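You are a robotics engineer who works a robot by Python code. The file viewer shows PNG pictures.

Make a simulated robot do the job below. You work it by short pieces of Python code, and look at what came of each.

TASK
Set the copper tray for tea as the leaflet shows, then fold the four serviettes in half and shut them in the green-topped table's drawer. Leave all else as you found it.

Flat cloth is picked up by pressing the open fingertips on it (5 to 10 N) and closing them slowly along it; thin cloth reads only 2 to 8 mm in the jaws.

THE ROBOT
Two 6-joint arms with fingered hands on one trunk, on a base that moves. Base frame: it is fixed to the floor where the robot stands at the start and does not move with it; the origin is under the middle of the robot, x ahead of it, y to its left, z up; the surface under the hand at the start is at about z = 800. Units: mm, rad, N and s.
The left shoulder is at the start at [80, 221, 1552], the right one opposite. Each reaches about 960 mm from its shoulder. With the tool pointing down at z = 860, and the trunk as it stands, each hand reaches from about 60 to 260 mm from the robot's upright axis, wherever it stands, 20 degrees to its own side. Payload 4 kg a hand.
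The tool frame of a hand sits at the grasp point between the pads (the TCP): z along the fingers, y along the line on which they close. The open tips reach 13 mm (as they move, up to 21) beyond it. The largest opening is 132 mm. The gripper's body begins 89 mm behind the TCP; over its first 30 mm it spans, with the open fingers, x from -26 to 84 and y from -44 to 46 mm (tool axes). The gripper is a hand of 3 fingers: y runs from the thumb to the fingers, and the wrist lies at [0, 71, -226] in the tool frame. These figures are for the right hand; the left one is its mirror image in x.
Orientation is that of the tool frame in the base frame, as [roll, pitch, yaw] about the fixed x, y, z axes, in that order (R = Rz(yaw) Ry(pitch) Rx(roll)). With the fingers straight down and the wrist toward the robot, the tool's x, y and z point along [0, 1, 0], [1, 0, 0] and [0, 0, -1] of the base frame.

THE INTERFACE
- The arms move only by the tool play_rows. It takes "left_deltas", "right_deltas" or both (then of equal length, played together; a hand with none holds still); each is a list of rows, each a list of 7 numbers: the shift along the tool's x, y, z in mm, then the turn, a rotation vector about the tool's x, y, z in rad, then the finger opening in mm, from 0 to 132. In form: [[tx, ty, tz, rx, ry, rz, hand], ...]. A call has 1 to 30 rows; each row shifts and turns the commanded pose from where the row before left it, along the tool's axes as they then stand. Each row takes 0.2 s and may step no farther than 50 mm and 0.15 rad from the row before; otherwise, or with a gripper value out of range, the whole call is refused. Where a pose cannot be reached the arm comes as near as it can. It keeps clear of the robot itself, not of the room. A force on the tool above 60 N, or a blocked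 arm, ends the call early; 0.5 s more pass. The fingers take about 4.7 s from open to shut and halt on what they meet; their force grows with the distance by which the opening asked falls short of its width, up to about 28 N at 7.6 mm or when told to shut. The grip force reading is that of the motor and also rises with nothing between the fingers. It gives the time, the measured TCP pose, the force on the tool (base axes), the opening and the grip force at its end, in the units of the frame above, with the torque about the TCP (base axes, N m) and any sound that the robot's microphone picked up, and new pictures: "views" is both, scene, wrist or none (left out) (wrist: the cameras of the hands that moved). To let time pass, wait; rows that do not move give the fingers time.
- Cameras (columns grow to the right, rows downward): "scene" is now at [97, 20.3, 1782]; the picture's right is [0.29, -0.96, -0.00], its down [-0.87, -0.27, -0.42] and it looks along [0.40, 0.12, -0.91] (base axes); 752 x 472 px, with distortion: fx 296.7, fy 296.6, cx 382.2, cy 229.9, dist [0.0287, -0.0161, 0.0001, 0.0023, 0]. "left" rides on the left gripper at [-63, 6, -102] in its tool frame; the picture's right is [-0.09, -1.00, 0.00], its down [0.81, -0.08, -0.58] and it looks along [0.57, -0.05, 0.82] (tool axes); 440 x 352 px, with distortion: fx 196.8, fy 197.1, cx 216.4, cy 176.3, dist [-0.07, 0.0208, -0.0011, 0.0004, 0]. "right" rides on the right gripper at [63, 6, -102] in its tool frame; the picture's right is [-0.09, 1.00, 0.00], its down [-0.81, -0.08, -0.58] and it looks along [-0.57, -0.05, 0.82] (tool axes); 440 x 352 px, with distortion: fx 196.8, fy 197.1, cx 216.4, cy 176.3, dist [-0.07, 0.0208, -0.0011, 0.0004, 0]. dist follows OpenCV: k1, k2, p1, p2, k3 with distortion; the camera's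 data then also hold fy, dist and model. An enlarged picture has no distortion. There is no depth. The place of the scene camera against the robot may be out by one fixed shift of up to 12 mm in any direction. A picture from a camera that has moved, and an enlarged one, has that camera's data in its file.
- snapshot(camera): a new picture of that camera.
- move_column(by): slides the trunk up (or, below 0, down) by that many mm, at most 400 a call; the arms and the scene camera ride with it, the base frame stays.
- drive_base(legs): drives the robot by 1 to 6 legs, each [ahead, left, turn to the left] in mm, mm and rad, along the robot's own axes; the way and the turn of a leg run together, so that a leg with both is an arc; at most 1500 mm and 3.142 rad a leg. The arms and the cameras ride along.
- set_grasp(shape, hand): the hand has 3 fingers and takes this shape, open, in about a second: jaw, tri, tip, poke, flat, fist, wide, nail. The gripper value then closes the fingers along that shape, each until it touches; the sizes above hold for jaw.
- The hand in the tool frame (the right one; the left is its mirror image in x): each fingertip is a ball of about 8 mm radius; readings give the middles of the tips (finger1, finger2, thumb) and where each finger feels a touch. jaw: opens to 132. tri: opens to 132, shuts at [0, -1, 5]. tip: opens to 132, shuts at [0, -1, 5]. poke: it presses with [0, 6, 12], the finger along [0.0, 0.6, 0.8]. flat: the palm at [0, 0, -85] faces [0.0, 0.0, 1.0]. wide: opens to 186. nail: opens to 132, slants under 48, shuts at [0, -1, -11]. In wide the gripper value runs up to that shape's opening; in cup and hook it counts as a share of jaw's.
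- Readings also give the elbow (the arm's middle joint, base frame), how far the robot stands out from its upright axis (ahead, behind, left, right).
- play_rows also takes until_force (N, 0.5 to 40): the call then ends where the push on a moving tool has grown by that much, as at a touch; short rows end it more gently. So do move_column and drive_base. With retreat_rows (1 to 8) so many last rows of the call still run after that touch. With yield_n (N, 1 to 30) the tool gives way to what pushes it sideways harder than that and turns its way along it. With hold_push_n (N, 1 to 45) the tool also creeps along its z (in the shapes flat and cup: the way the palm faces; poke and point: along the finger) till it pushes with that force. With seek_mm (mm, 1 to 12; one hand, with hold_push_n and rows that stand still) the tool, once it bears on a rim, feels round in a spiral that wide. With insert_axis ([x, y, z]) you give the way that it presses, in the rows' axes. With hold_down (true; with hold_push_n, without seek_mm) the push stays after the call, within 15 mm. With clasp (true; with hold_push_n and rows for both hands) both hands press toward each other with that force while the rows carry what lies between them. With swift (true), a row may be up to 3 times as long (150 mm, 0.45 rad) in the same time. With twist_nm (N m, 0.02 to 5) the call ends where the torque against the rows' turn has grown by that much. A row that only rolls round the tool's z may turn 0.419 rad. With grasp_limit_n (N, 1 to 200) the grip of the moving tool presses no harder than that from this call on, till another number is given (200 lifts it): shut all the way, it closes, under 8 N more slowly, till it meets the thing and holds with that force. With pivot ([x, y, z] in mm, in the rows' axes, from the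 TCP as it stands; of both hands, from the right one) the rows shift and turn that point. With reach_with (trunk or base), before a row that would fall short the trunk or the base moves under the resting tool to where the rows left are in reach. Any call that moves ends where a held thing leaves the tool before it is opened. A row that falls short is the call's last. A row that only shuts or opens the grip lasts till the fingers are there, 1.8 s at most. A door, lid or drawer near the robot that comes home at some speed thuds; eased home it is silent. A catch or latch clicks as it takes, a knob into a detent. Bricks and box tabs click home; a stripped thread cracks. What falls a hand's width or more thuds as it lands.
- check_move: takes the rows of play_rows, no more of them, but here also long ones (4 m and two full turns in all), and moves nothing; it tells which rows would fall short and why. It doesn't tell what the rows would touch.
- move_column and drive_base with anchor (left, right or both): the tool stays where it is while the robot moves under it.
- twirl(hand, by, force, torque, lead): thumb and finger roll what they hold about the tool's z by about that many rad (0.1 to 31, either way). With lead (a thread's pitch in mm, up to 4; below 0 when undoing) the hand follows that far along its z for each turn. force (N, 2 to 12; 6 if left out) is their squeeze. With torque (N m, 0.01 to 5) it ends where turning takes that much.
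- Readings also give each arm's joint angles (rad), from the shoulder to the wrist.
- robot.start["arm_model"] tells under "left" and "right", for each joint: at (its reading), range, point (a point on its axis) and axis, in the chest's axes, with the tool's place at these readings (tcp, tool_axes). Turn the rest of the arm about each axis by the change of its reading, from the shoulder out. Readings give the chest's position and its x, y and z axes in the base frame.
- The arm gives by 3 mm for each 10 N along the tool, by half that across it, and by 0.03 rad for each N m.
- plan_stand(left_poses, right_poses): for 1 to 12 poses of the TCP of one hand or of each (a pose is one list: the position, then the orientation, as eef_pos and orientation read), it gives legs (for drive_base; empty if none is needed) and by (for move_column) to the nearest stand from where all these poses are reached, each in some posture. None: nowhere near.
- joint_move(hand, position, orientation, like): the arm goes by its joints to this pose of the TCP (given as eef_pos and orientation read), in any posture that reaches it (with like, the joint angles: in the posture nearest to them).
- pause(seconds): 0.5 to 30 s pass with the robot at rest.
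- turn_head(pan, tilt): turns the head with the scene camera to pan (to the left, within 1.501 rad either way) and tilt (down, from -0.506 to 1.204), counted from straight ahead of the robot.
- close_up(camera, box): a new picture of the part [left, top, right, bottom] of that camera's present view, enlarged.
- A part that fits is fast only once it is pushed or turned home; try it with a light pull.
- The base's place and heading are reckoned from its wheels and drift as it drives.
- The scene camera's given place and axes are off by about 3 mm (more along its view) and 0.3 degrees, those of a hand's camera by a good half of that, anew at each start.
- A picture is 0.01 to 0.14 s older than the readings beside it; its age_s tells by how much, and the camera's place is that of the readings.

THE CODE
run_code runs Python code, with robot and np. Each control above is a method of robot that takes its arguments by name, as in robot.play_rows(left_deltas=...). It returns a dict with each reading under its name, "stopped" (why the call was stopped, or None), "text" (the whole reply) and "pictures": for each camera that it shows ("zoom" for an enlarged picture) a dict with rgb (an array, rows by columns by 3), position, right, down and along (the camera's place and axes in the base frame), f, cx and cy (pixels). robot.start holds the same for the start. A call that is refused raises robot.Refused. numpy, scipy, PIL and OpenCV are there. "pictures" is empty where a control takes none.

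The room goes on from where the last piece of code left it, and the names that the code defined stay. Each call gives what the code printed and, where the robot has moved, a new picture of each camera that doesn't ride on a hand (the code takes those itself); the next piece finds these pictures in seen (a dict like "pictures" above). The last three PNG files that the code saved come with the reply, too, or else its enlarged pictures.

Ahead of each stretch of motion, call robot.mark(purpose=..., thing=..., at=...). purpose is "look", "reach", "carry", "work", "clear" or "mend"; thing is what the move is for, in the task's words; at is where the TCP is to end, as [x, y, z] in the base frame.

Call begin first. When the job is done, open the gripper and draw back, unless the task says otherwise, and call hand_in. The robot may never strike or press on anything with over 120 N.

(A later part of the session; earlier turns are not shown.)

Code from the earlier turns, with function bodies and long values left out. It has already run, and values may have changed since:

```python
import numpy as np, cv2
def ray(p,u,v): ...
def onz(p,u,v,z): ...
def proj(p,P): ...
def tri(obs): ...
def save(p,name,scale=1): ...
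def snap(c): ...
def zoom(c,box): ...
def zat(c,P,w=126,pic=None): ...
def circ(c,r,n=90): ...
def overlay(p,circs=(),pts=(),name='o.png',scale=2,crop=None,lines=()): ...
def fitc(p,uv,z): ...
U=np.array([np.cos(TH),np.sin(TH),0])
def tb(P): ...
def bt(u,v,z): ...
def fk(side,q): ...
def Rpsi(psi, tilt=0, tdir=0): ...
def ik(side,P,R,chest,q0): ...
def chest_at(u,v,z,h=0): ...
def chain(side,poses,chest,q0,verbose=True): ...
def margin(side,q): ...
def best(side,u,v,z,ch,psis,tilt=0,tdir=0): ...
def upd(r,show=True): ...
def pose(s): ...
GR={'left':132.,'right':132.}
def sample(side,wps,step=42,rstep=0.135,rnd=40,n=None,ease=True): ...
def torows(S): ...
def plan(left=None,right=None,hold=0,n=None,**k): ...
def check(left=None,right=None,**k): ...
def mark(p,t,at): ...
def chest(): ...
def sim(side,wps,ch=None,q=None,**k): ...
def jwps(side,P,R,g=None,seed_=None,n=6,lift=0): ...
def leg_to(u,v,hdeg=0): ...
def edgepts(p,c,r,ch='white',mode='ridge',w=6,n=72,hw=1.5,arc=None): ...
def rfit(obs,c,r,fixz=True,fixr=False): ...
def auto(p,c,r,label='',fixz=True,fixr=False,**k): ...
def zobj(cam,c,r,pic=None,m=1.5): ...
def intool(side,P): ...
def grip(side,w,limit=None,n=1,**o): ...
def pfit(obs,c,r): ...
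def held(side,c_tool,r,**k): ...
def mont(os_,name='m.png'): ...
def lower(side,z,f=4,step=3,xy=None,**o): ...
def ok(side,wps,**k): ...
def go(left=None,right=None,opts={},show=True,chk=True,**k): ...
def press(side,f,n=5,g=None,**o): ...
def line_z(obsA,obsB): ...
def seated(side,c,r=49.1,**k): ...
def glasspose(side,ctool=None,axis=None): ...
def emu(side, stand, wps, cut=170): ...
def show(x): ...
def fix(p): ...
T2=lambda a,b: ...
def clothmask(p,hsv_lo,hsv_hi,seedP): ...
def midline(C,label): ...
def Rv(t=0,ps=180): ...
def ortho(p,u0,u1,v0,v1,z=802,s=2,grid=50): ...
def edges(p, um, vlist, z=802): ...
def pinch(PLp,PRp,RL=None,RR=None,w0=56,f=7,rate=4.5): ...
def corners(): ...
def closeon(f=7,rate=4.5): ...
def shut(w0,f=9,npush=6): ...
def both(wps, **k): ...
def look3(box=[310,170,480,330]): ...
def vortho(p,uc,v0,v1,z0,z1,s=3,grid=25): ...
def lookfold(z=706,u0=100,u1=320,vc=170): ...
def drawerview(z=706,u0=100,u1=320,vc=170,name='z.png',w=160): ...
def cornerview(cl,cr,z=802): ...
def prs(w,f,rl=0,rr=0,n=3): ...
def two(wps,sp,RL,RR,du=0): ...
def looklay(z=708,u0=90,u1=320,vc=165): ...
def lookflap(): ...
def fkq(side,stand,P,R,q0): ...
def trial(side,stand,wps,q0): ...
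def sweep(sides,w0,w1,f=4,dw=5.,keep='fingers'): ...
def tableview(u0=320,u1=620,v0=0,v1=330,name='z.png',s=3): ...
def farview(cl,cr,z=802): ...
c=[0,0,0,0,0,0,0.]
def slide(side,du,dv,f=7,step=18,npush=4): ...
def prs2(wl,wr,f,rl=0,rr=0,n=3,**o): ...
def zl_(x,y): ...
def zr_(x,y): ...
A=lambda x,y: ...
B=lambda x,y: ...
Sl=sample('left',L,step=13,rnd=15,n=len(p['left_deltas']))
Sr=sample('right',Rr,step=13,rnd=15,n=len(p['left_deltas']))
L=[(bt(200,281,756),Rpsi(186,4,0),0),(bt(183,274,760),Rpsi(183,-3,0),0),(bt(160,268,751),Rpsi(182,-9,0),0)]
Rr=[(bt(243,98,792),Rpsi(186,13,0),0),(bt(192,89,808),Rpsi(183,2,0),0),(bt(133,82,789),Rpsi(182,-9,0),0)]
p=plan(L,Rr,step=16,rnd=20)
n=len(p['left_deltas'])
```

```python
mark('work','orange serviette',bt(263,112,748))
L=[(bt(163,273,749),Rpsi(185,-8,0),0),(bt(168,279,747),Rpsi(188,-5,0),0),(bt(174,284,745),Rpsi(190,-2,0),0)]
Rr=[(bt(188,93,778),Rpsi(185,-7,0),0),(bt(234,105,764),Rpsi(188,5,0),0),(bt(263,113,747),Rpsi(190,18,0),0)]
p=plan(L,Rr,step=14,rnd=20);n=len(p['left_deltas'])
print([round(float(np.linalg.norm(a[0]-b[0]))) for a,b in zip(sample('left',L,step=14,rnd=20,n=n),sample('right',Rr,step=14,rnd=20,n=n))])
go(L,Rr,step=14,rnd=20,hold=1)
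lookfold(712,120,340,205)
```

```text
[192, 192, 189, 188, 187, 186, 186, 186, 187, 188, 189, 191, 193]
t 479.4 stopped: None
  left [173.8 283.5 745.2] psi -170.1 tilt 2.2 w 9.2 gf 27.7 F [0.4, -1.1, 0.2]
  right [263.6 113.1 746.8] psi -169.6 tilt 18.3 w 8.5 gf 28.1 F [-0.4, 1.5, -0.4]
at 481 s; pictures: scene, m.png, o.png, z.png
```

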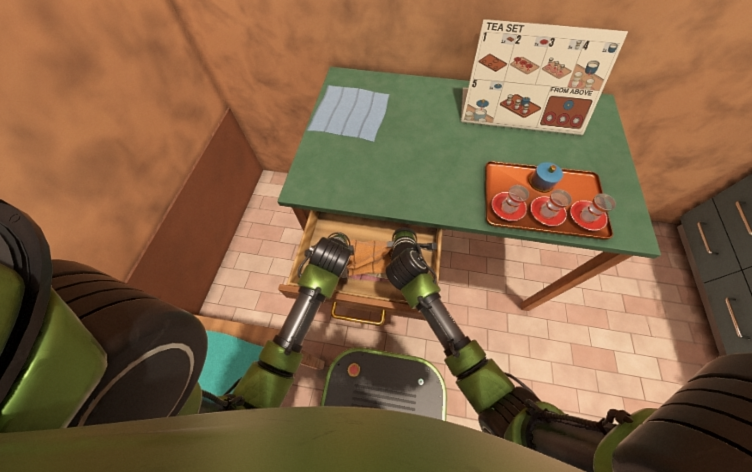

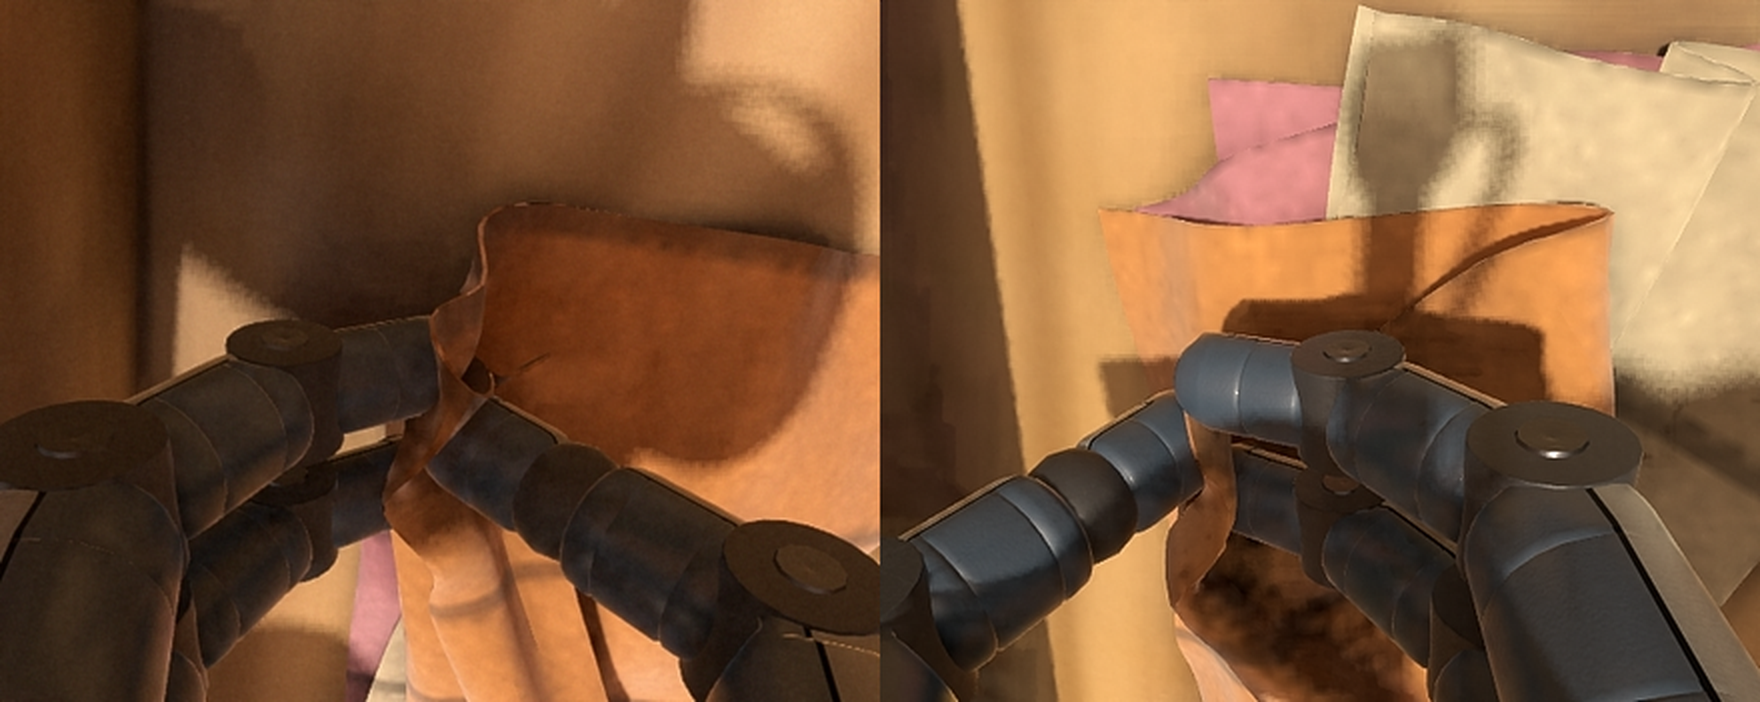

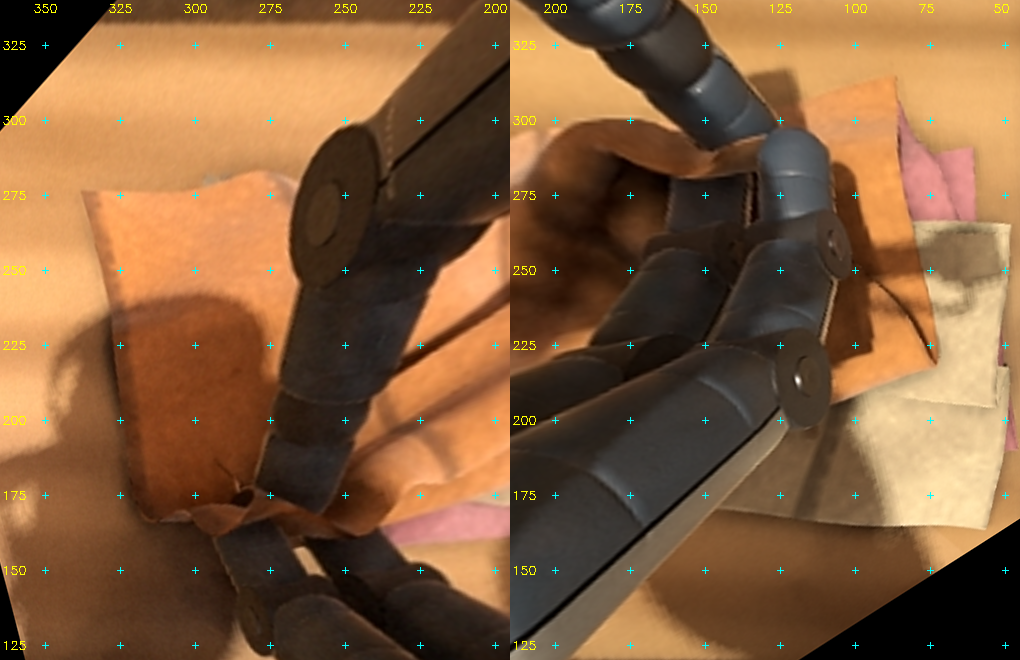

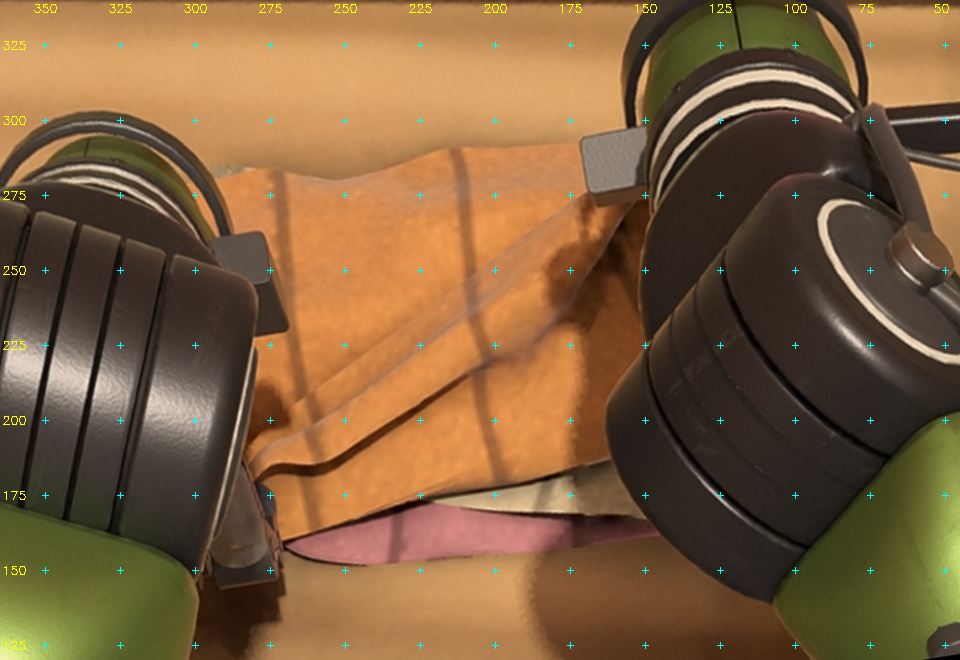

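```python
mark('clear','orange serviette',bt(192,287,748))
L=[(bt(180,285,746),Rpsi(190,1,0),22),(bt(192,287,748),Rpsi(190,4,0),40)]
go(L,None,step=4,rnd=2,hold=2)
lookfold(712,120,340,205)
```

```text
t 483.2 stopped: None
  left [192.  287.8 747.8] psi -170.1 tilt 3.9 w 38.1 gf 0.1 F [-0.1, 0.4, -0.5]
  right [263.3 113.  746.9] psi -169.7 tilt 18.3 w 8.5 gf 27.2 F [0.2, 0.3, 0.0]
at 483 s; pictures: scene, m.png, o.png, z.png
```

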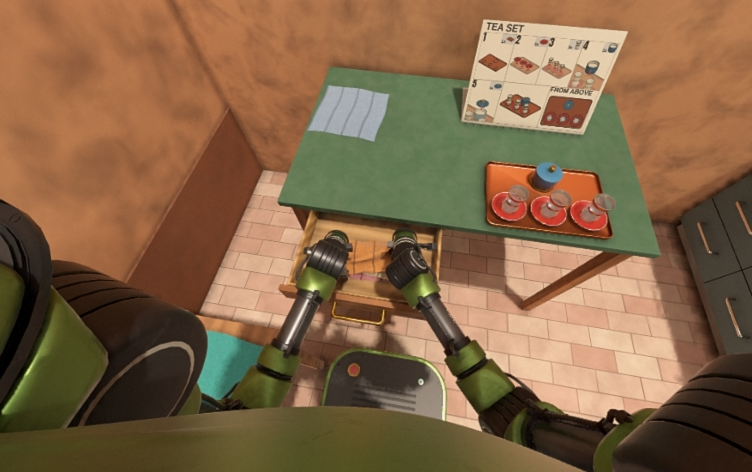

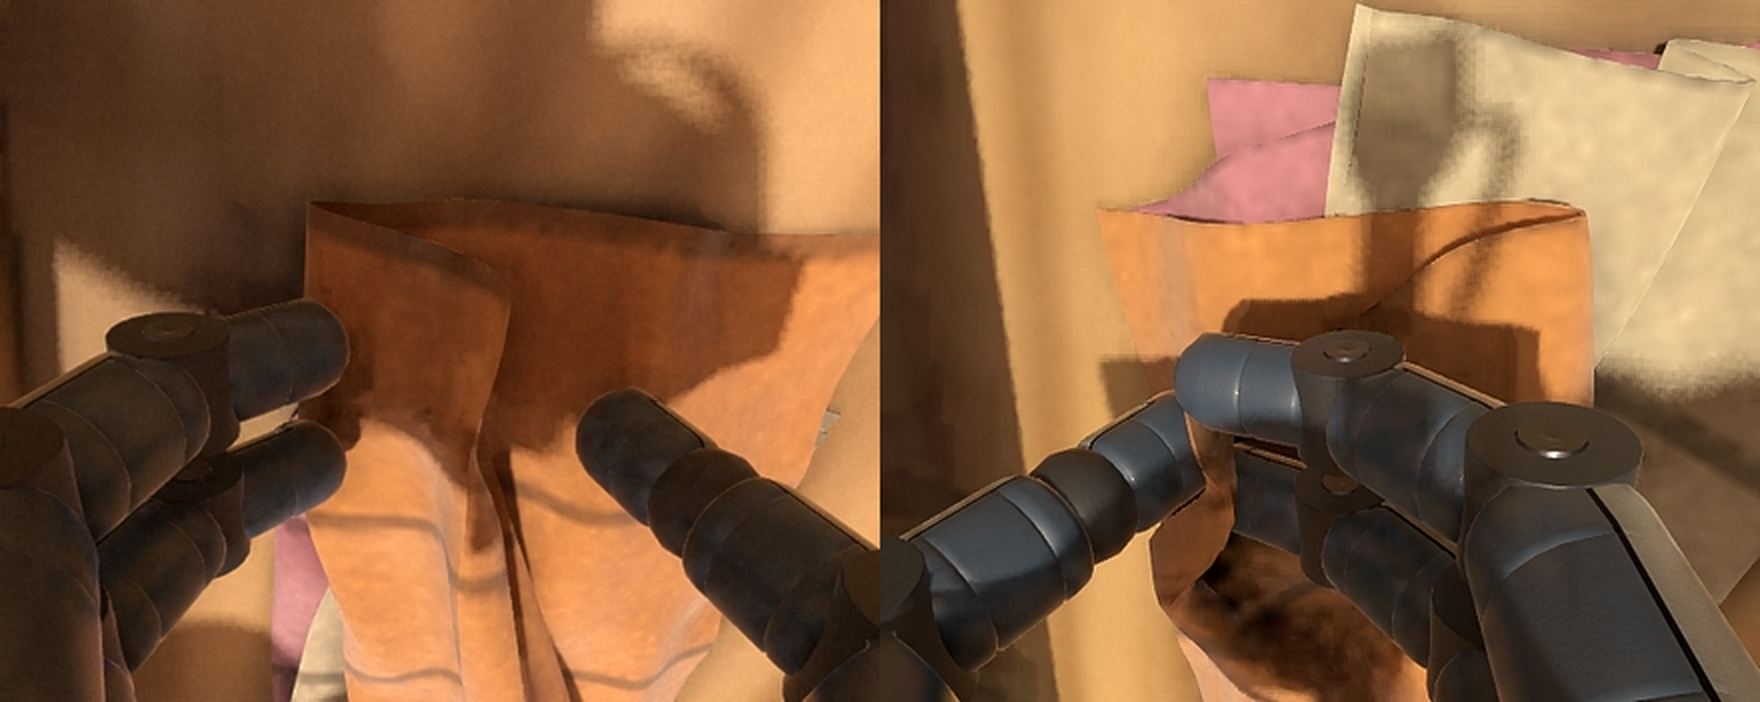

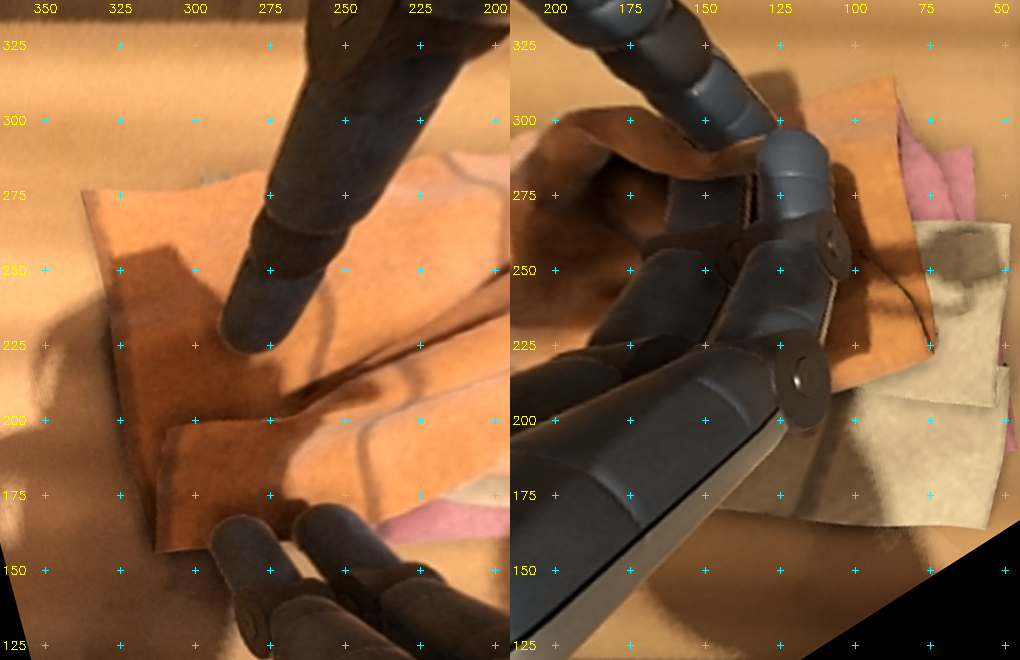

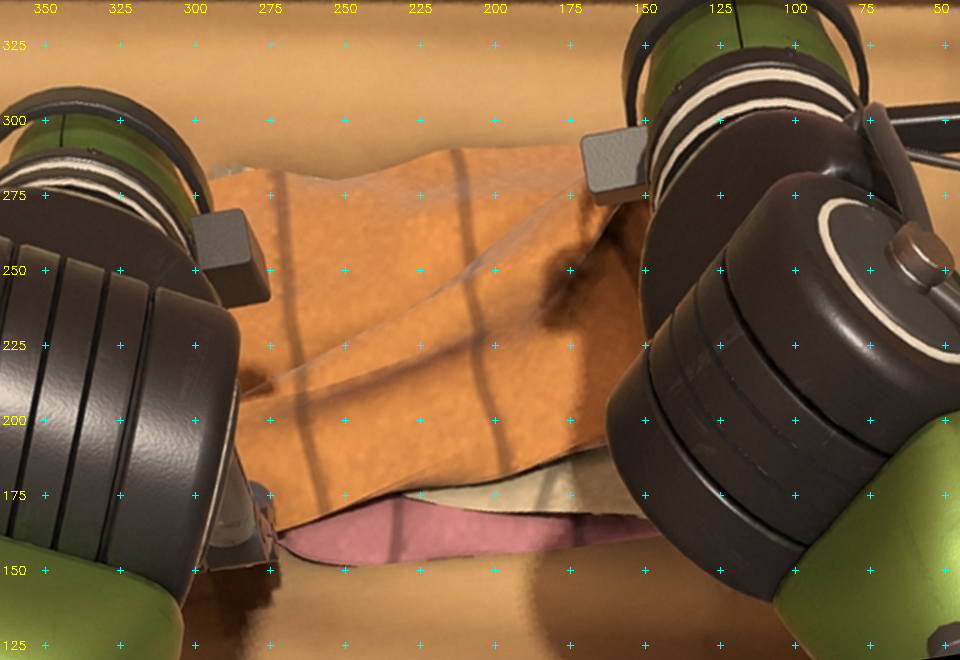

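```python
za=zoom('left',[140,105,250,200]);zb=zoom('right',[160,215,270,300]);zc=zoom('left',[150,150,280,300])
save(np.hstack([za['rgb'],zb['rgb']]),'m.png',2);save(zc,'o.png',2.5)
save(np.hstack([snap('left')['rgb'],snap('right')['rgb']]),'z.png',2)
print(tb(za['position']),tb(zb['position']))
```

```text
[167.1 349.8 848.9] [235.5  49.7 846.9]
at 483 s; pictures: m.png, o.png, z.png
```

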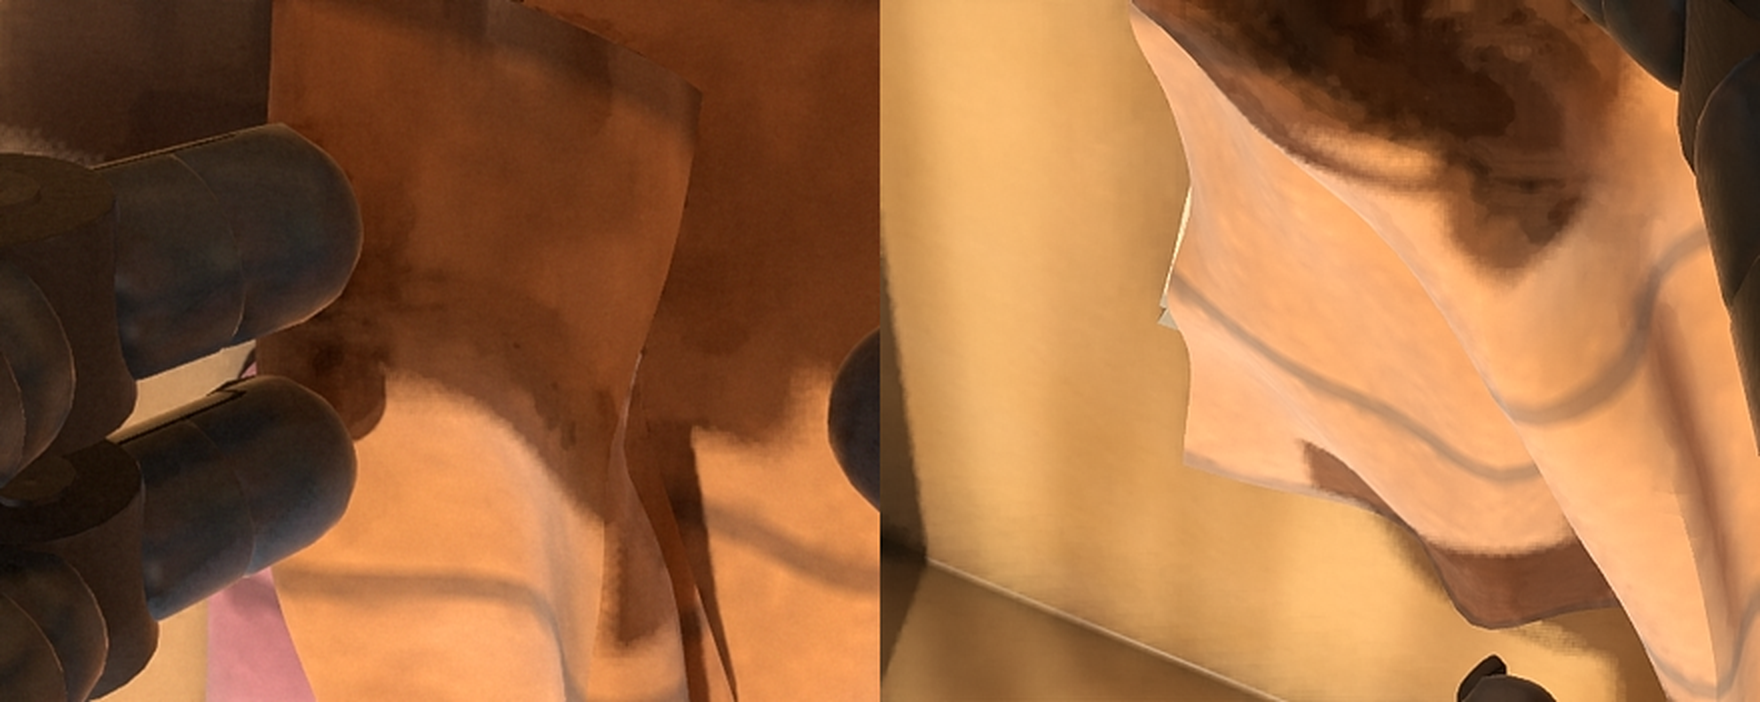

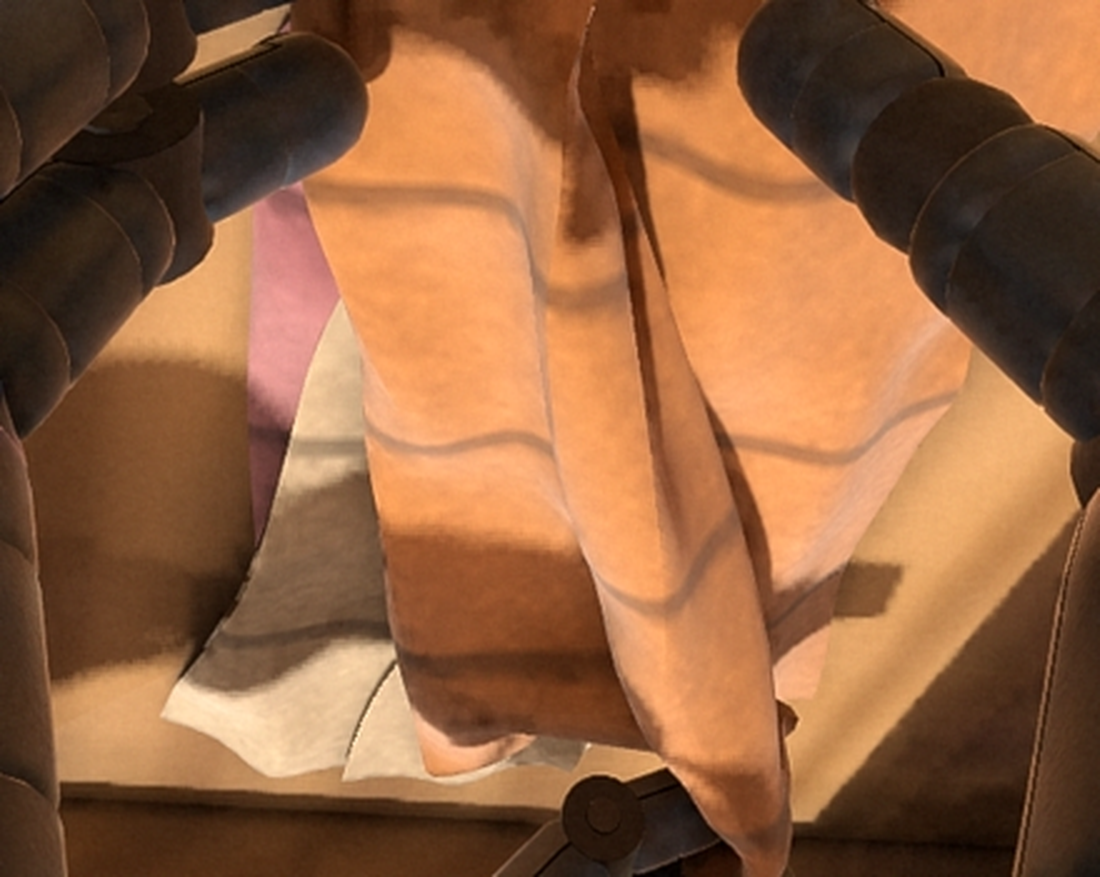

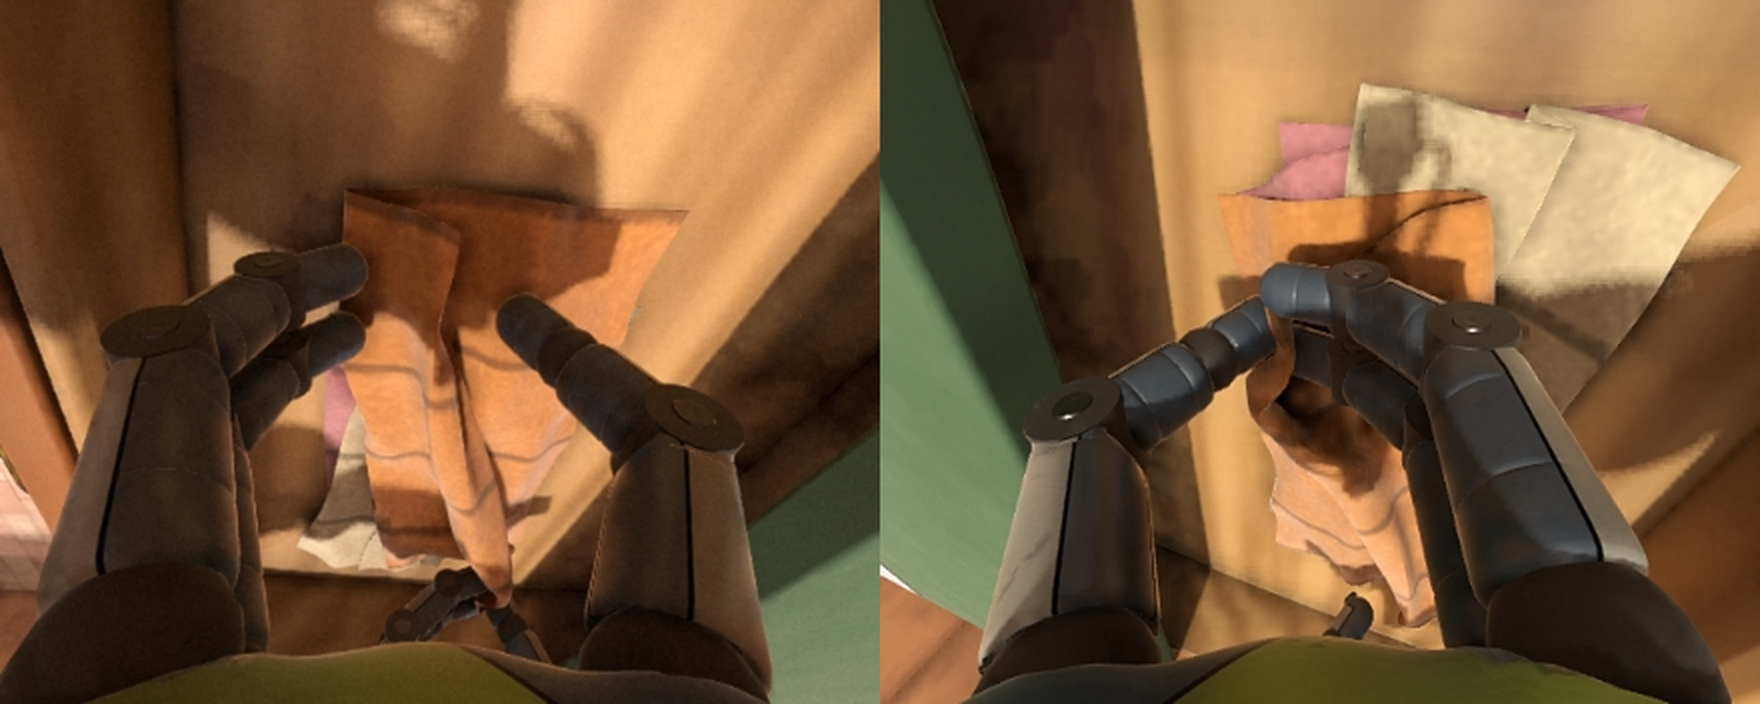

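```python
pl2=snap('left');pr2=snap('right')
zd=zoom('right',[210,260,290,325]);save(zd,'m.png',2)
ze=zoom('left',[150,70,350,230]);save(ze,'o.png',2)
for nm,o in dict(crest=[(pl2,460/2,232/2),(pr2,(1412-880)/2,626/2)],BL=[(pl2,688/2,210/2),(pr2,(1277-880)/2,543/2)],hump=[(pl2,590/2,208/2),(pr2,(1352-880)/2,583/2)]).items():
    X=tri(o);print(nm,tb(X[0]),X[1])
```

```text
crest [190.3 314.5 732.4] [2.8, 2.8]
BL [288.5 337.1 698.4] [0.9, 0.9]
hump [232.8 328.5 714.9] [5.1, 5.1]
at 483 s; pictures: m.png, o.png
```

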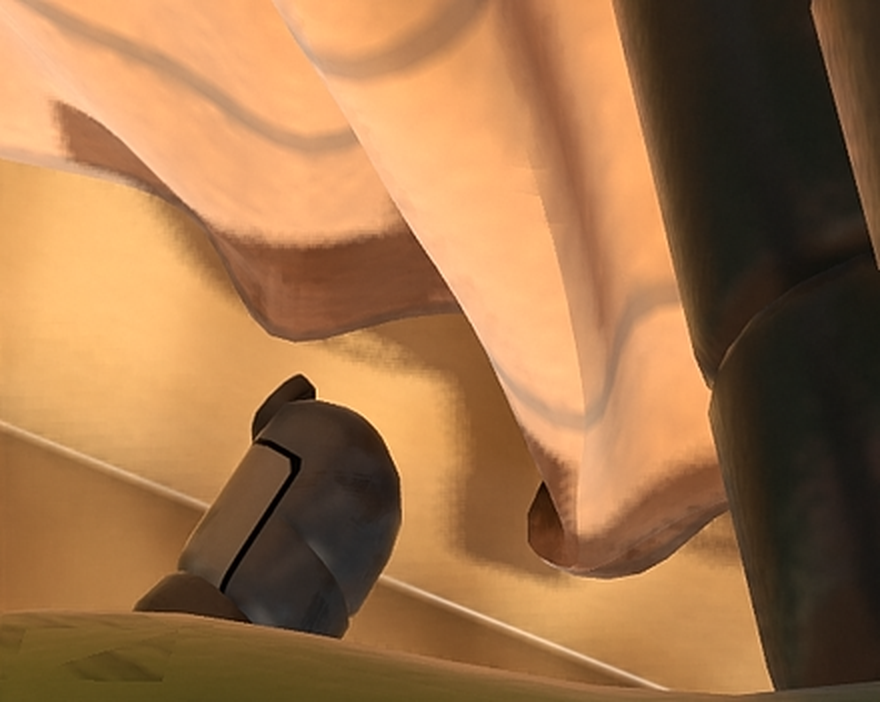

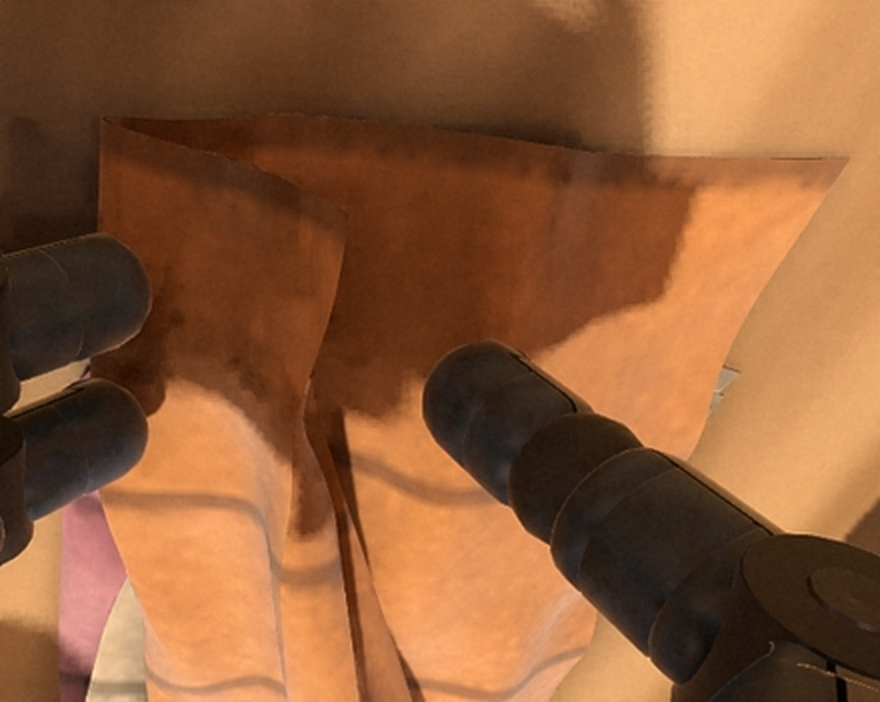

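```python
mark('mend','orange serviette',bt(190,291,733))
L=[(bt(191,290,744),Rpsi(190,-12,0),34),(bt(190,291,733),Rpsi(190,-20,0),30)]
go(L,None,step=6,rnd=3,hold=1)
save(np.hstack([zoom('left',[130,80,330,230])['rgb'],zoom('right',[200,255,300,330])['rgb']]),'m.png',2)
```

```text
t 484.7 stopped: None
  left [189.9 290.9 733.8] psi -169.4 tilt 19.9 w 28.6 gf 0.0 F [0.4, 0.2, -0.1]
  right [263.3 112.9 746.9] psi -169.7 tilt 18.3 w 8.5 gf 27.7 F [0.0, 0.1, -0.2]
at 485 s; pictures: scene, m.png
```

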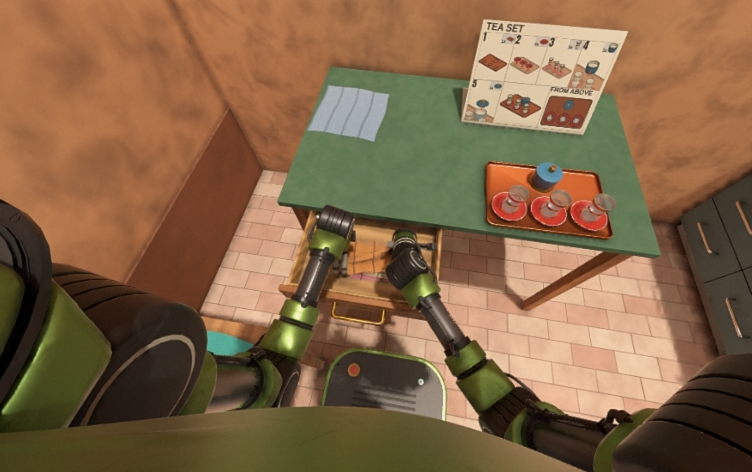

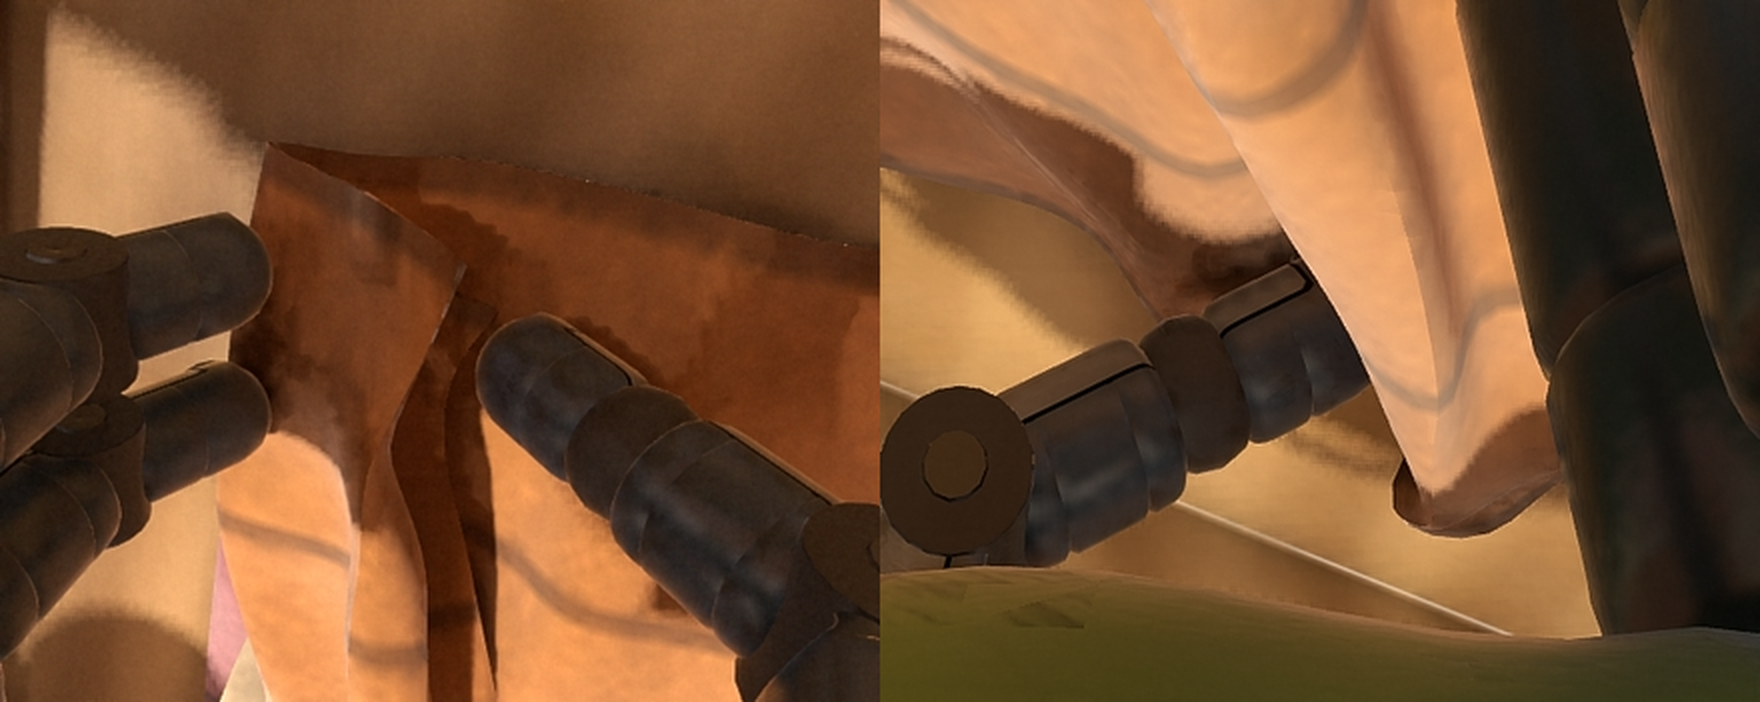

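```python
zq=zoom('left',[205,115,285,215]);im=zq['rgb'].astype(float)
im=np.clip(255*(im/255)**0.6*1.25,0,255).astype('uint8');save(im,'m.png',2.6);print(zq['rgb'].shape,tb(zq['position']))
zz=zoom('left',[130,80,330,230])
for z in (708,714,720,726): print(z,'corner',tb(onz(zz,497/2,312/2,z)),'edge',tb(onz(zz,445/2,420/2,z)),tb(onz(zz,478/2,590/2,z)))
X=tri([(zz,467/2,266/2),(pl2,460/2,232/2)]);print('crest',tb(X[0]),X[1])
X=tri([(zz,268/2,143/2),(pl2,344/2,189/2)]);print('fold',tb(X[0]),X[1])
```

```text
(351, 440, 3) [207.7 352.8 835.9]
708 corner [198.  299.6 708. ] edge [196.4 277.1 708. ] [214.3 244.7 708. ]
714 corner [198.5 302.1 714. ] edge [196.9 280.7 714. ] [214.  249.8 714. ]
720 corner [198.9 304.6 720. ] edge [197.4 284.2 720. ] [213.6 254.9 720. ]
726 corner [199.4 307.1 726. ] edge [198.  287.8 726. ] [213.3 259.9 726. ]
crest [193.7 313.8 730.1] [0.6, 0.6]
fold [155.9 313.6 713.2] [0.3, 0.3]
at 485 s; pictures: m.png
```

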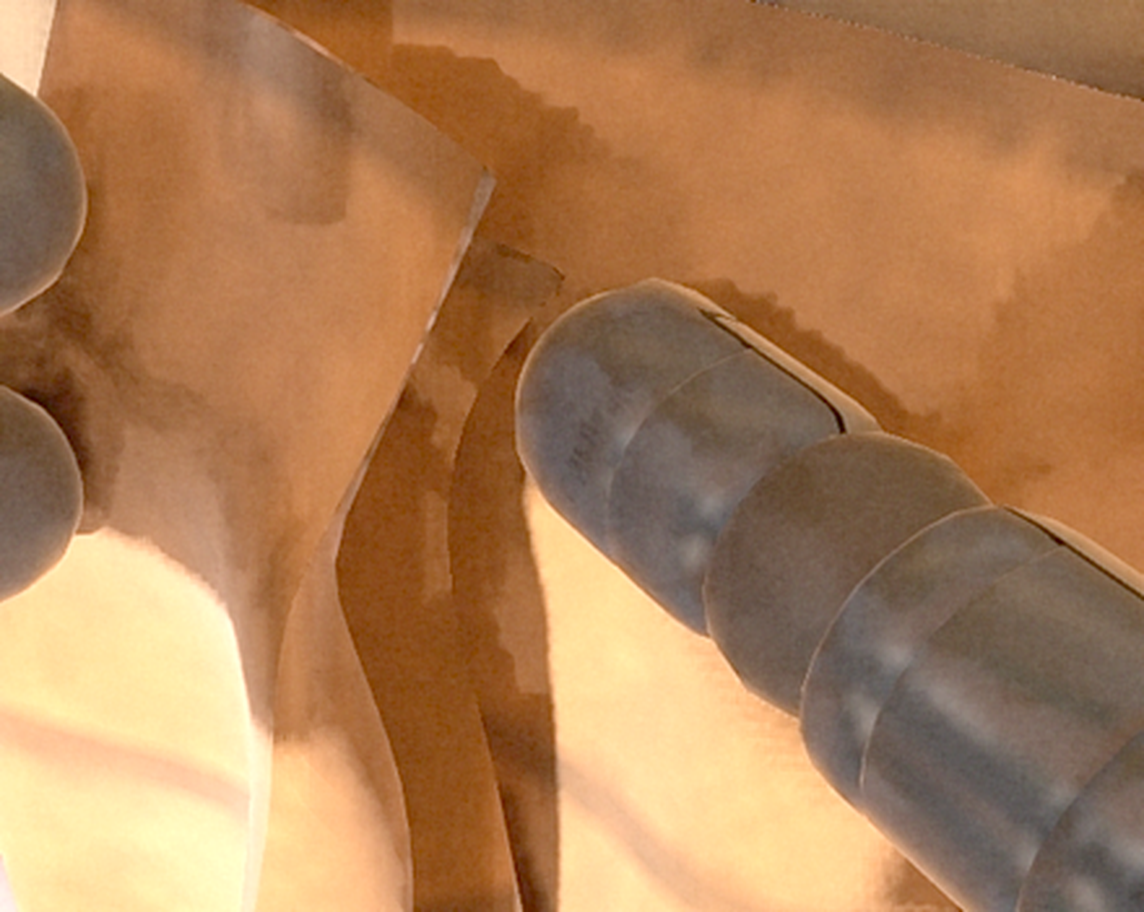

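```python
P,R=pose('left');d=R.T@(np.array([0,0,-2.5])-1.5*U)
r=robot.play_rows(left_deltas=[[*map(float,d),0,0,0,24],c,c],grasp_limit_n=200);GR['left']=0.;upd(r);print(r['left_fingertips'])
save(np.hstack([zoom('left',[130,80,330,230])['rgb'],zoom('right',[200,255,300,330])['rgb']]),'m.png',2)
```

```text
t 487.2 stopped: None
  left [188.5 290.5 731. ] psi -169.4 tilt 19.8 w 0.0 gf 28.0 F [1.1, -0.2, 0.2]
  right [263.2 112.9 746.9] psi -169.7 tilt 18.3 w 8.5 gf 27.7 F [0.2, 0.4, 0.1]
[[-11.9, 4.1, 6.0], [11.6, 4.9, 5.6], [-0.3, -5.0, 5.2]]
at 487 s; pictures: scene, m.png
```

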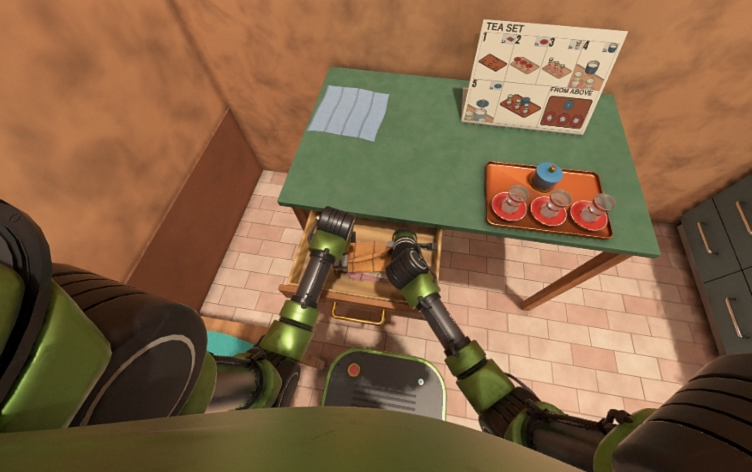

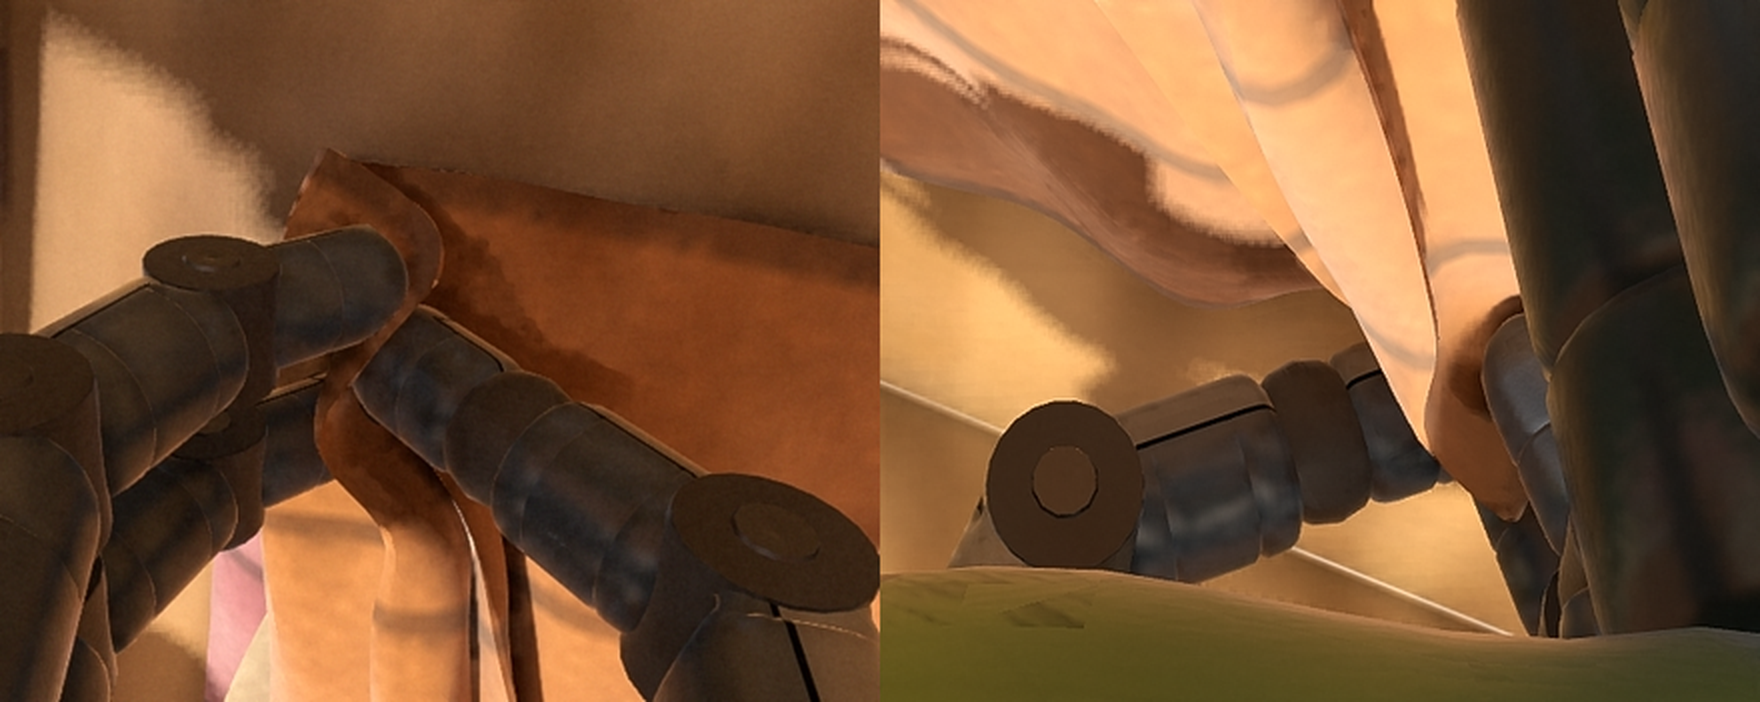

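```python
mark('mend','orange serviette',bt(225,294,788))
L=[(bt(198,291,762),Rpsi(190,-2,0),0),(bt(225,294,788),Rpsi(190,24,0),0)]
check(L,None,step=12,rnd=15)
go(L,None,step=12,rnd=15,hold=2)
pl2=snap('left');pr2=snap('right')
save(np.hstack([pl2['rgb'],pr2['rgb']]),'m.png',2)
save(np.hstack([zoom('left',[130,60,330,230])['rgb'],zoom('right',[150,220,300,340])['rgb']]),'o.png',2)
drawerview(712,120,340,205)
```

```text
8 rows: every row is in reach
left fingertips at the last pose, as now bent (base frame): [[271.0, 262.0, 780.0], [270.0, 238.0, 782.0], [279.0, 251.0, 786.0]]
t 489.5 stopped: None
  left [225.  294.3 787.7] psi -168.8 tilt 24.0 w 0.0 gf 27.8 F [-0.9, 0.7, -0.1]
  right [263.3 113.  747. ] psi -169.7 tilt 18.3 w 8.5 gf 28.0 F [0.3, 0.4, 0.2]
at 490 s; pictures: scene, m.png, o.png, z.png
```

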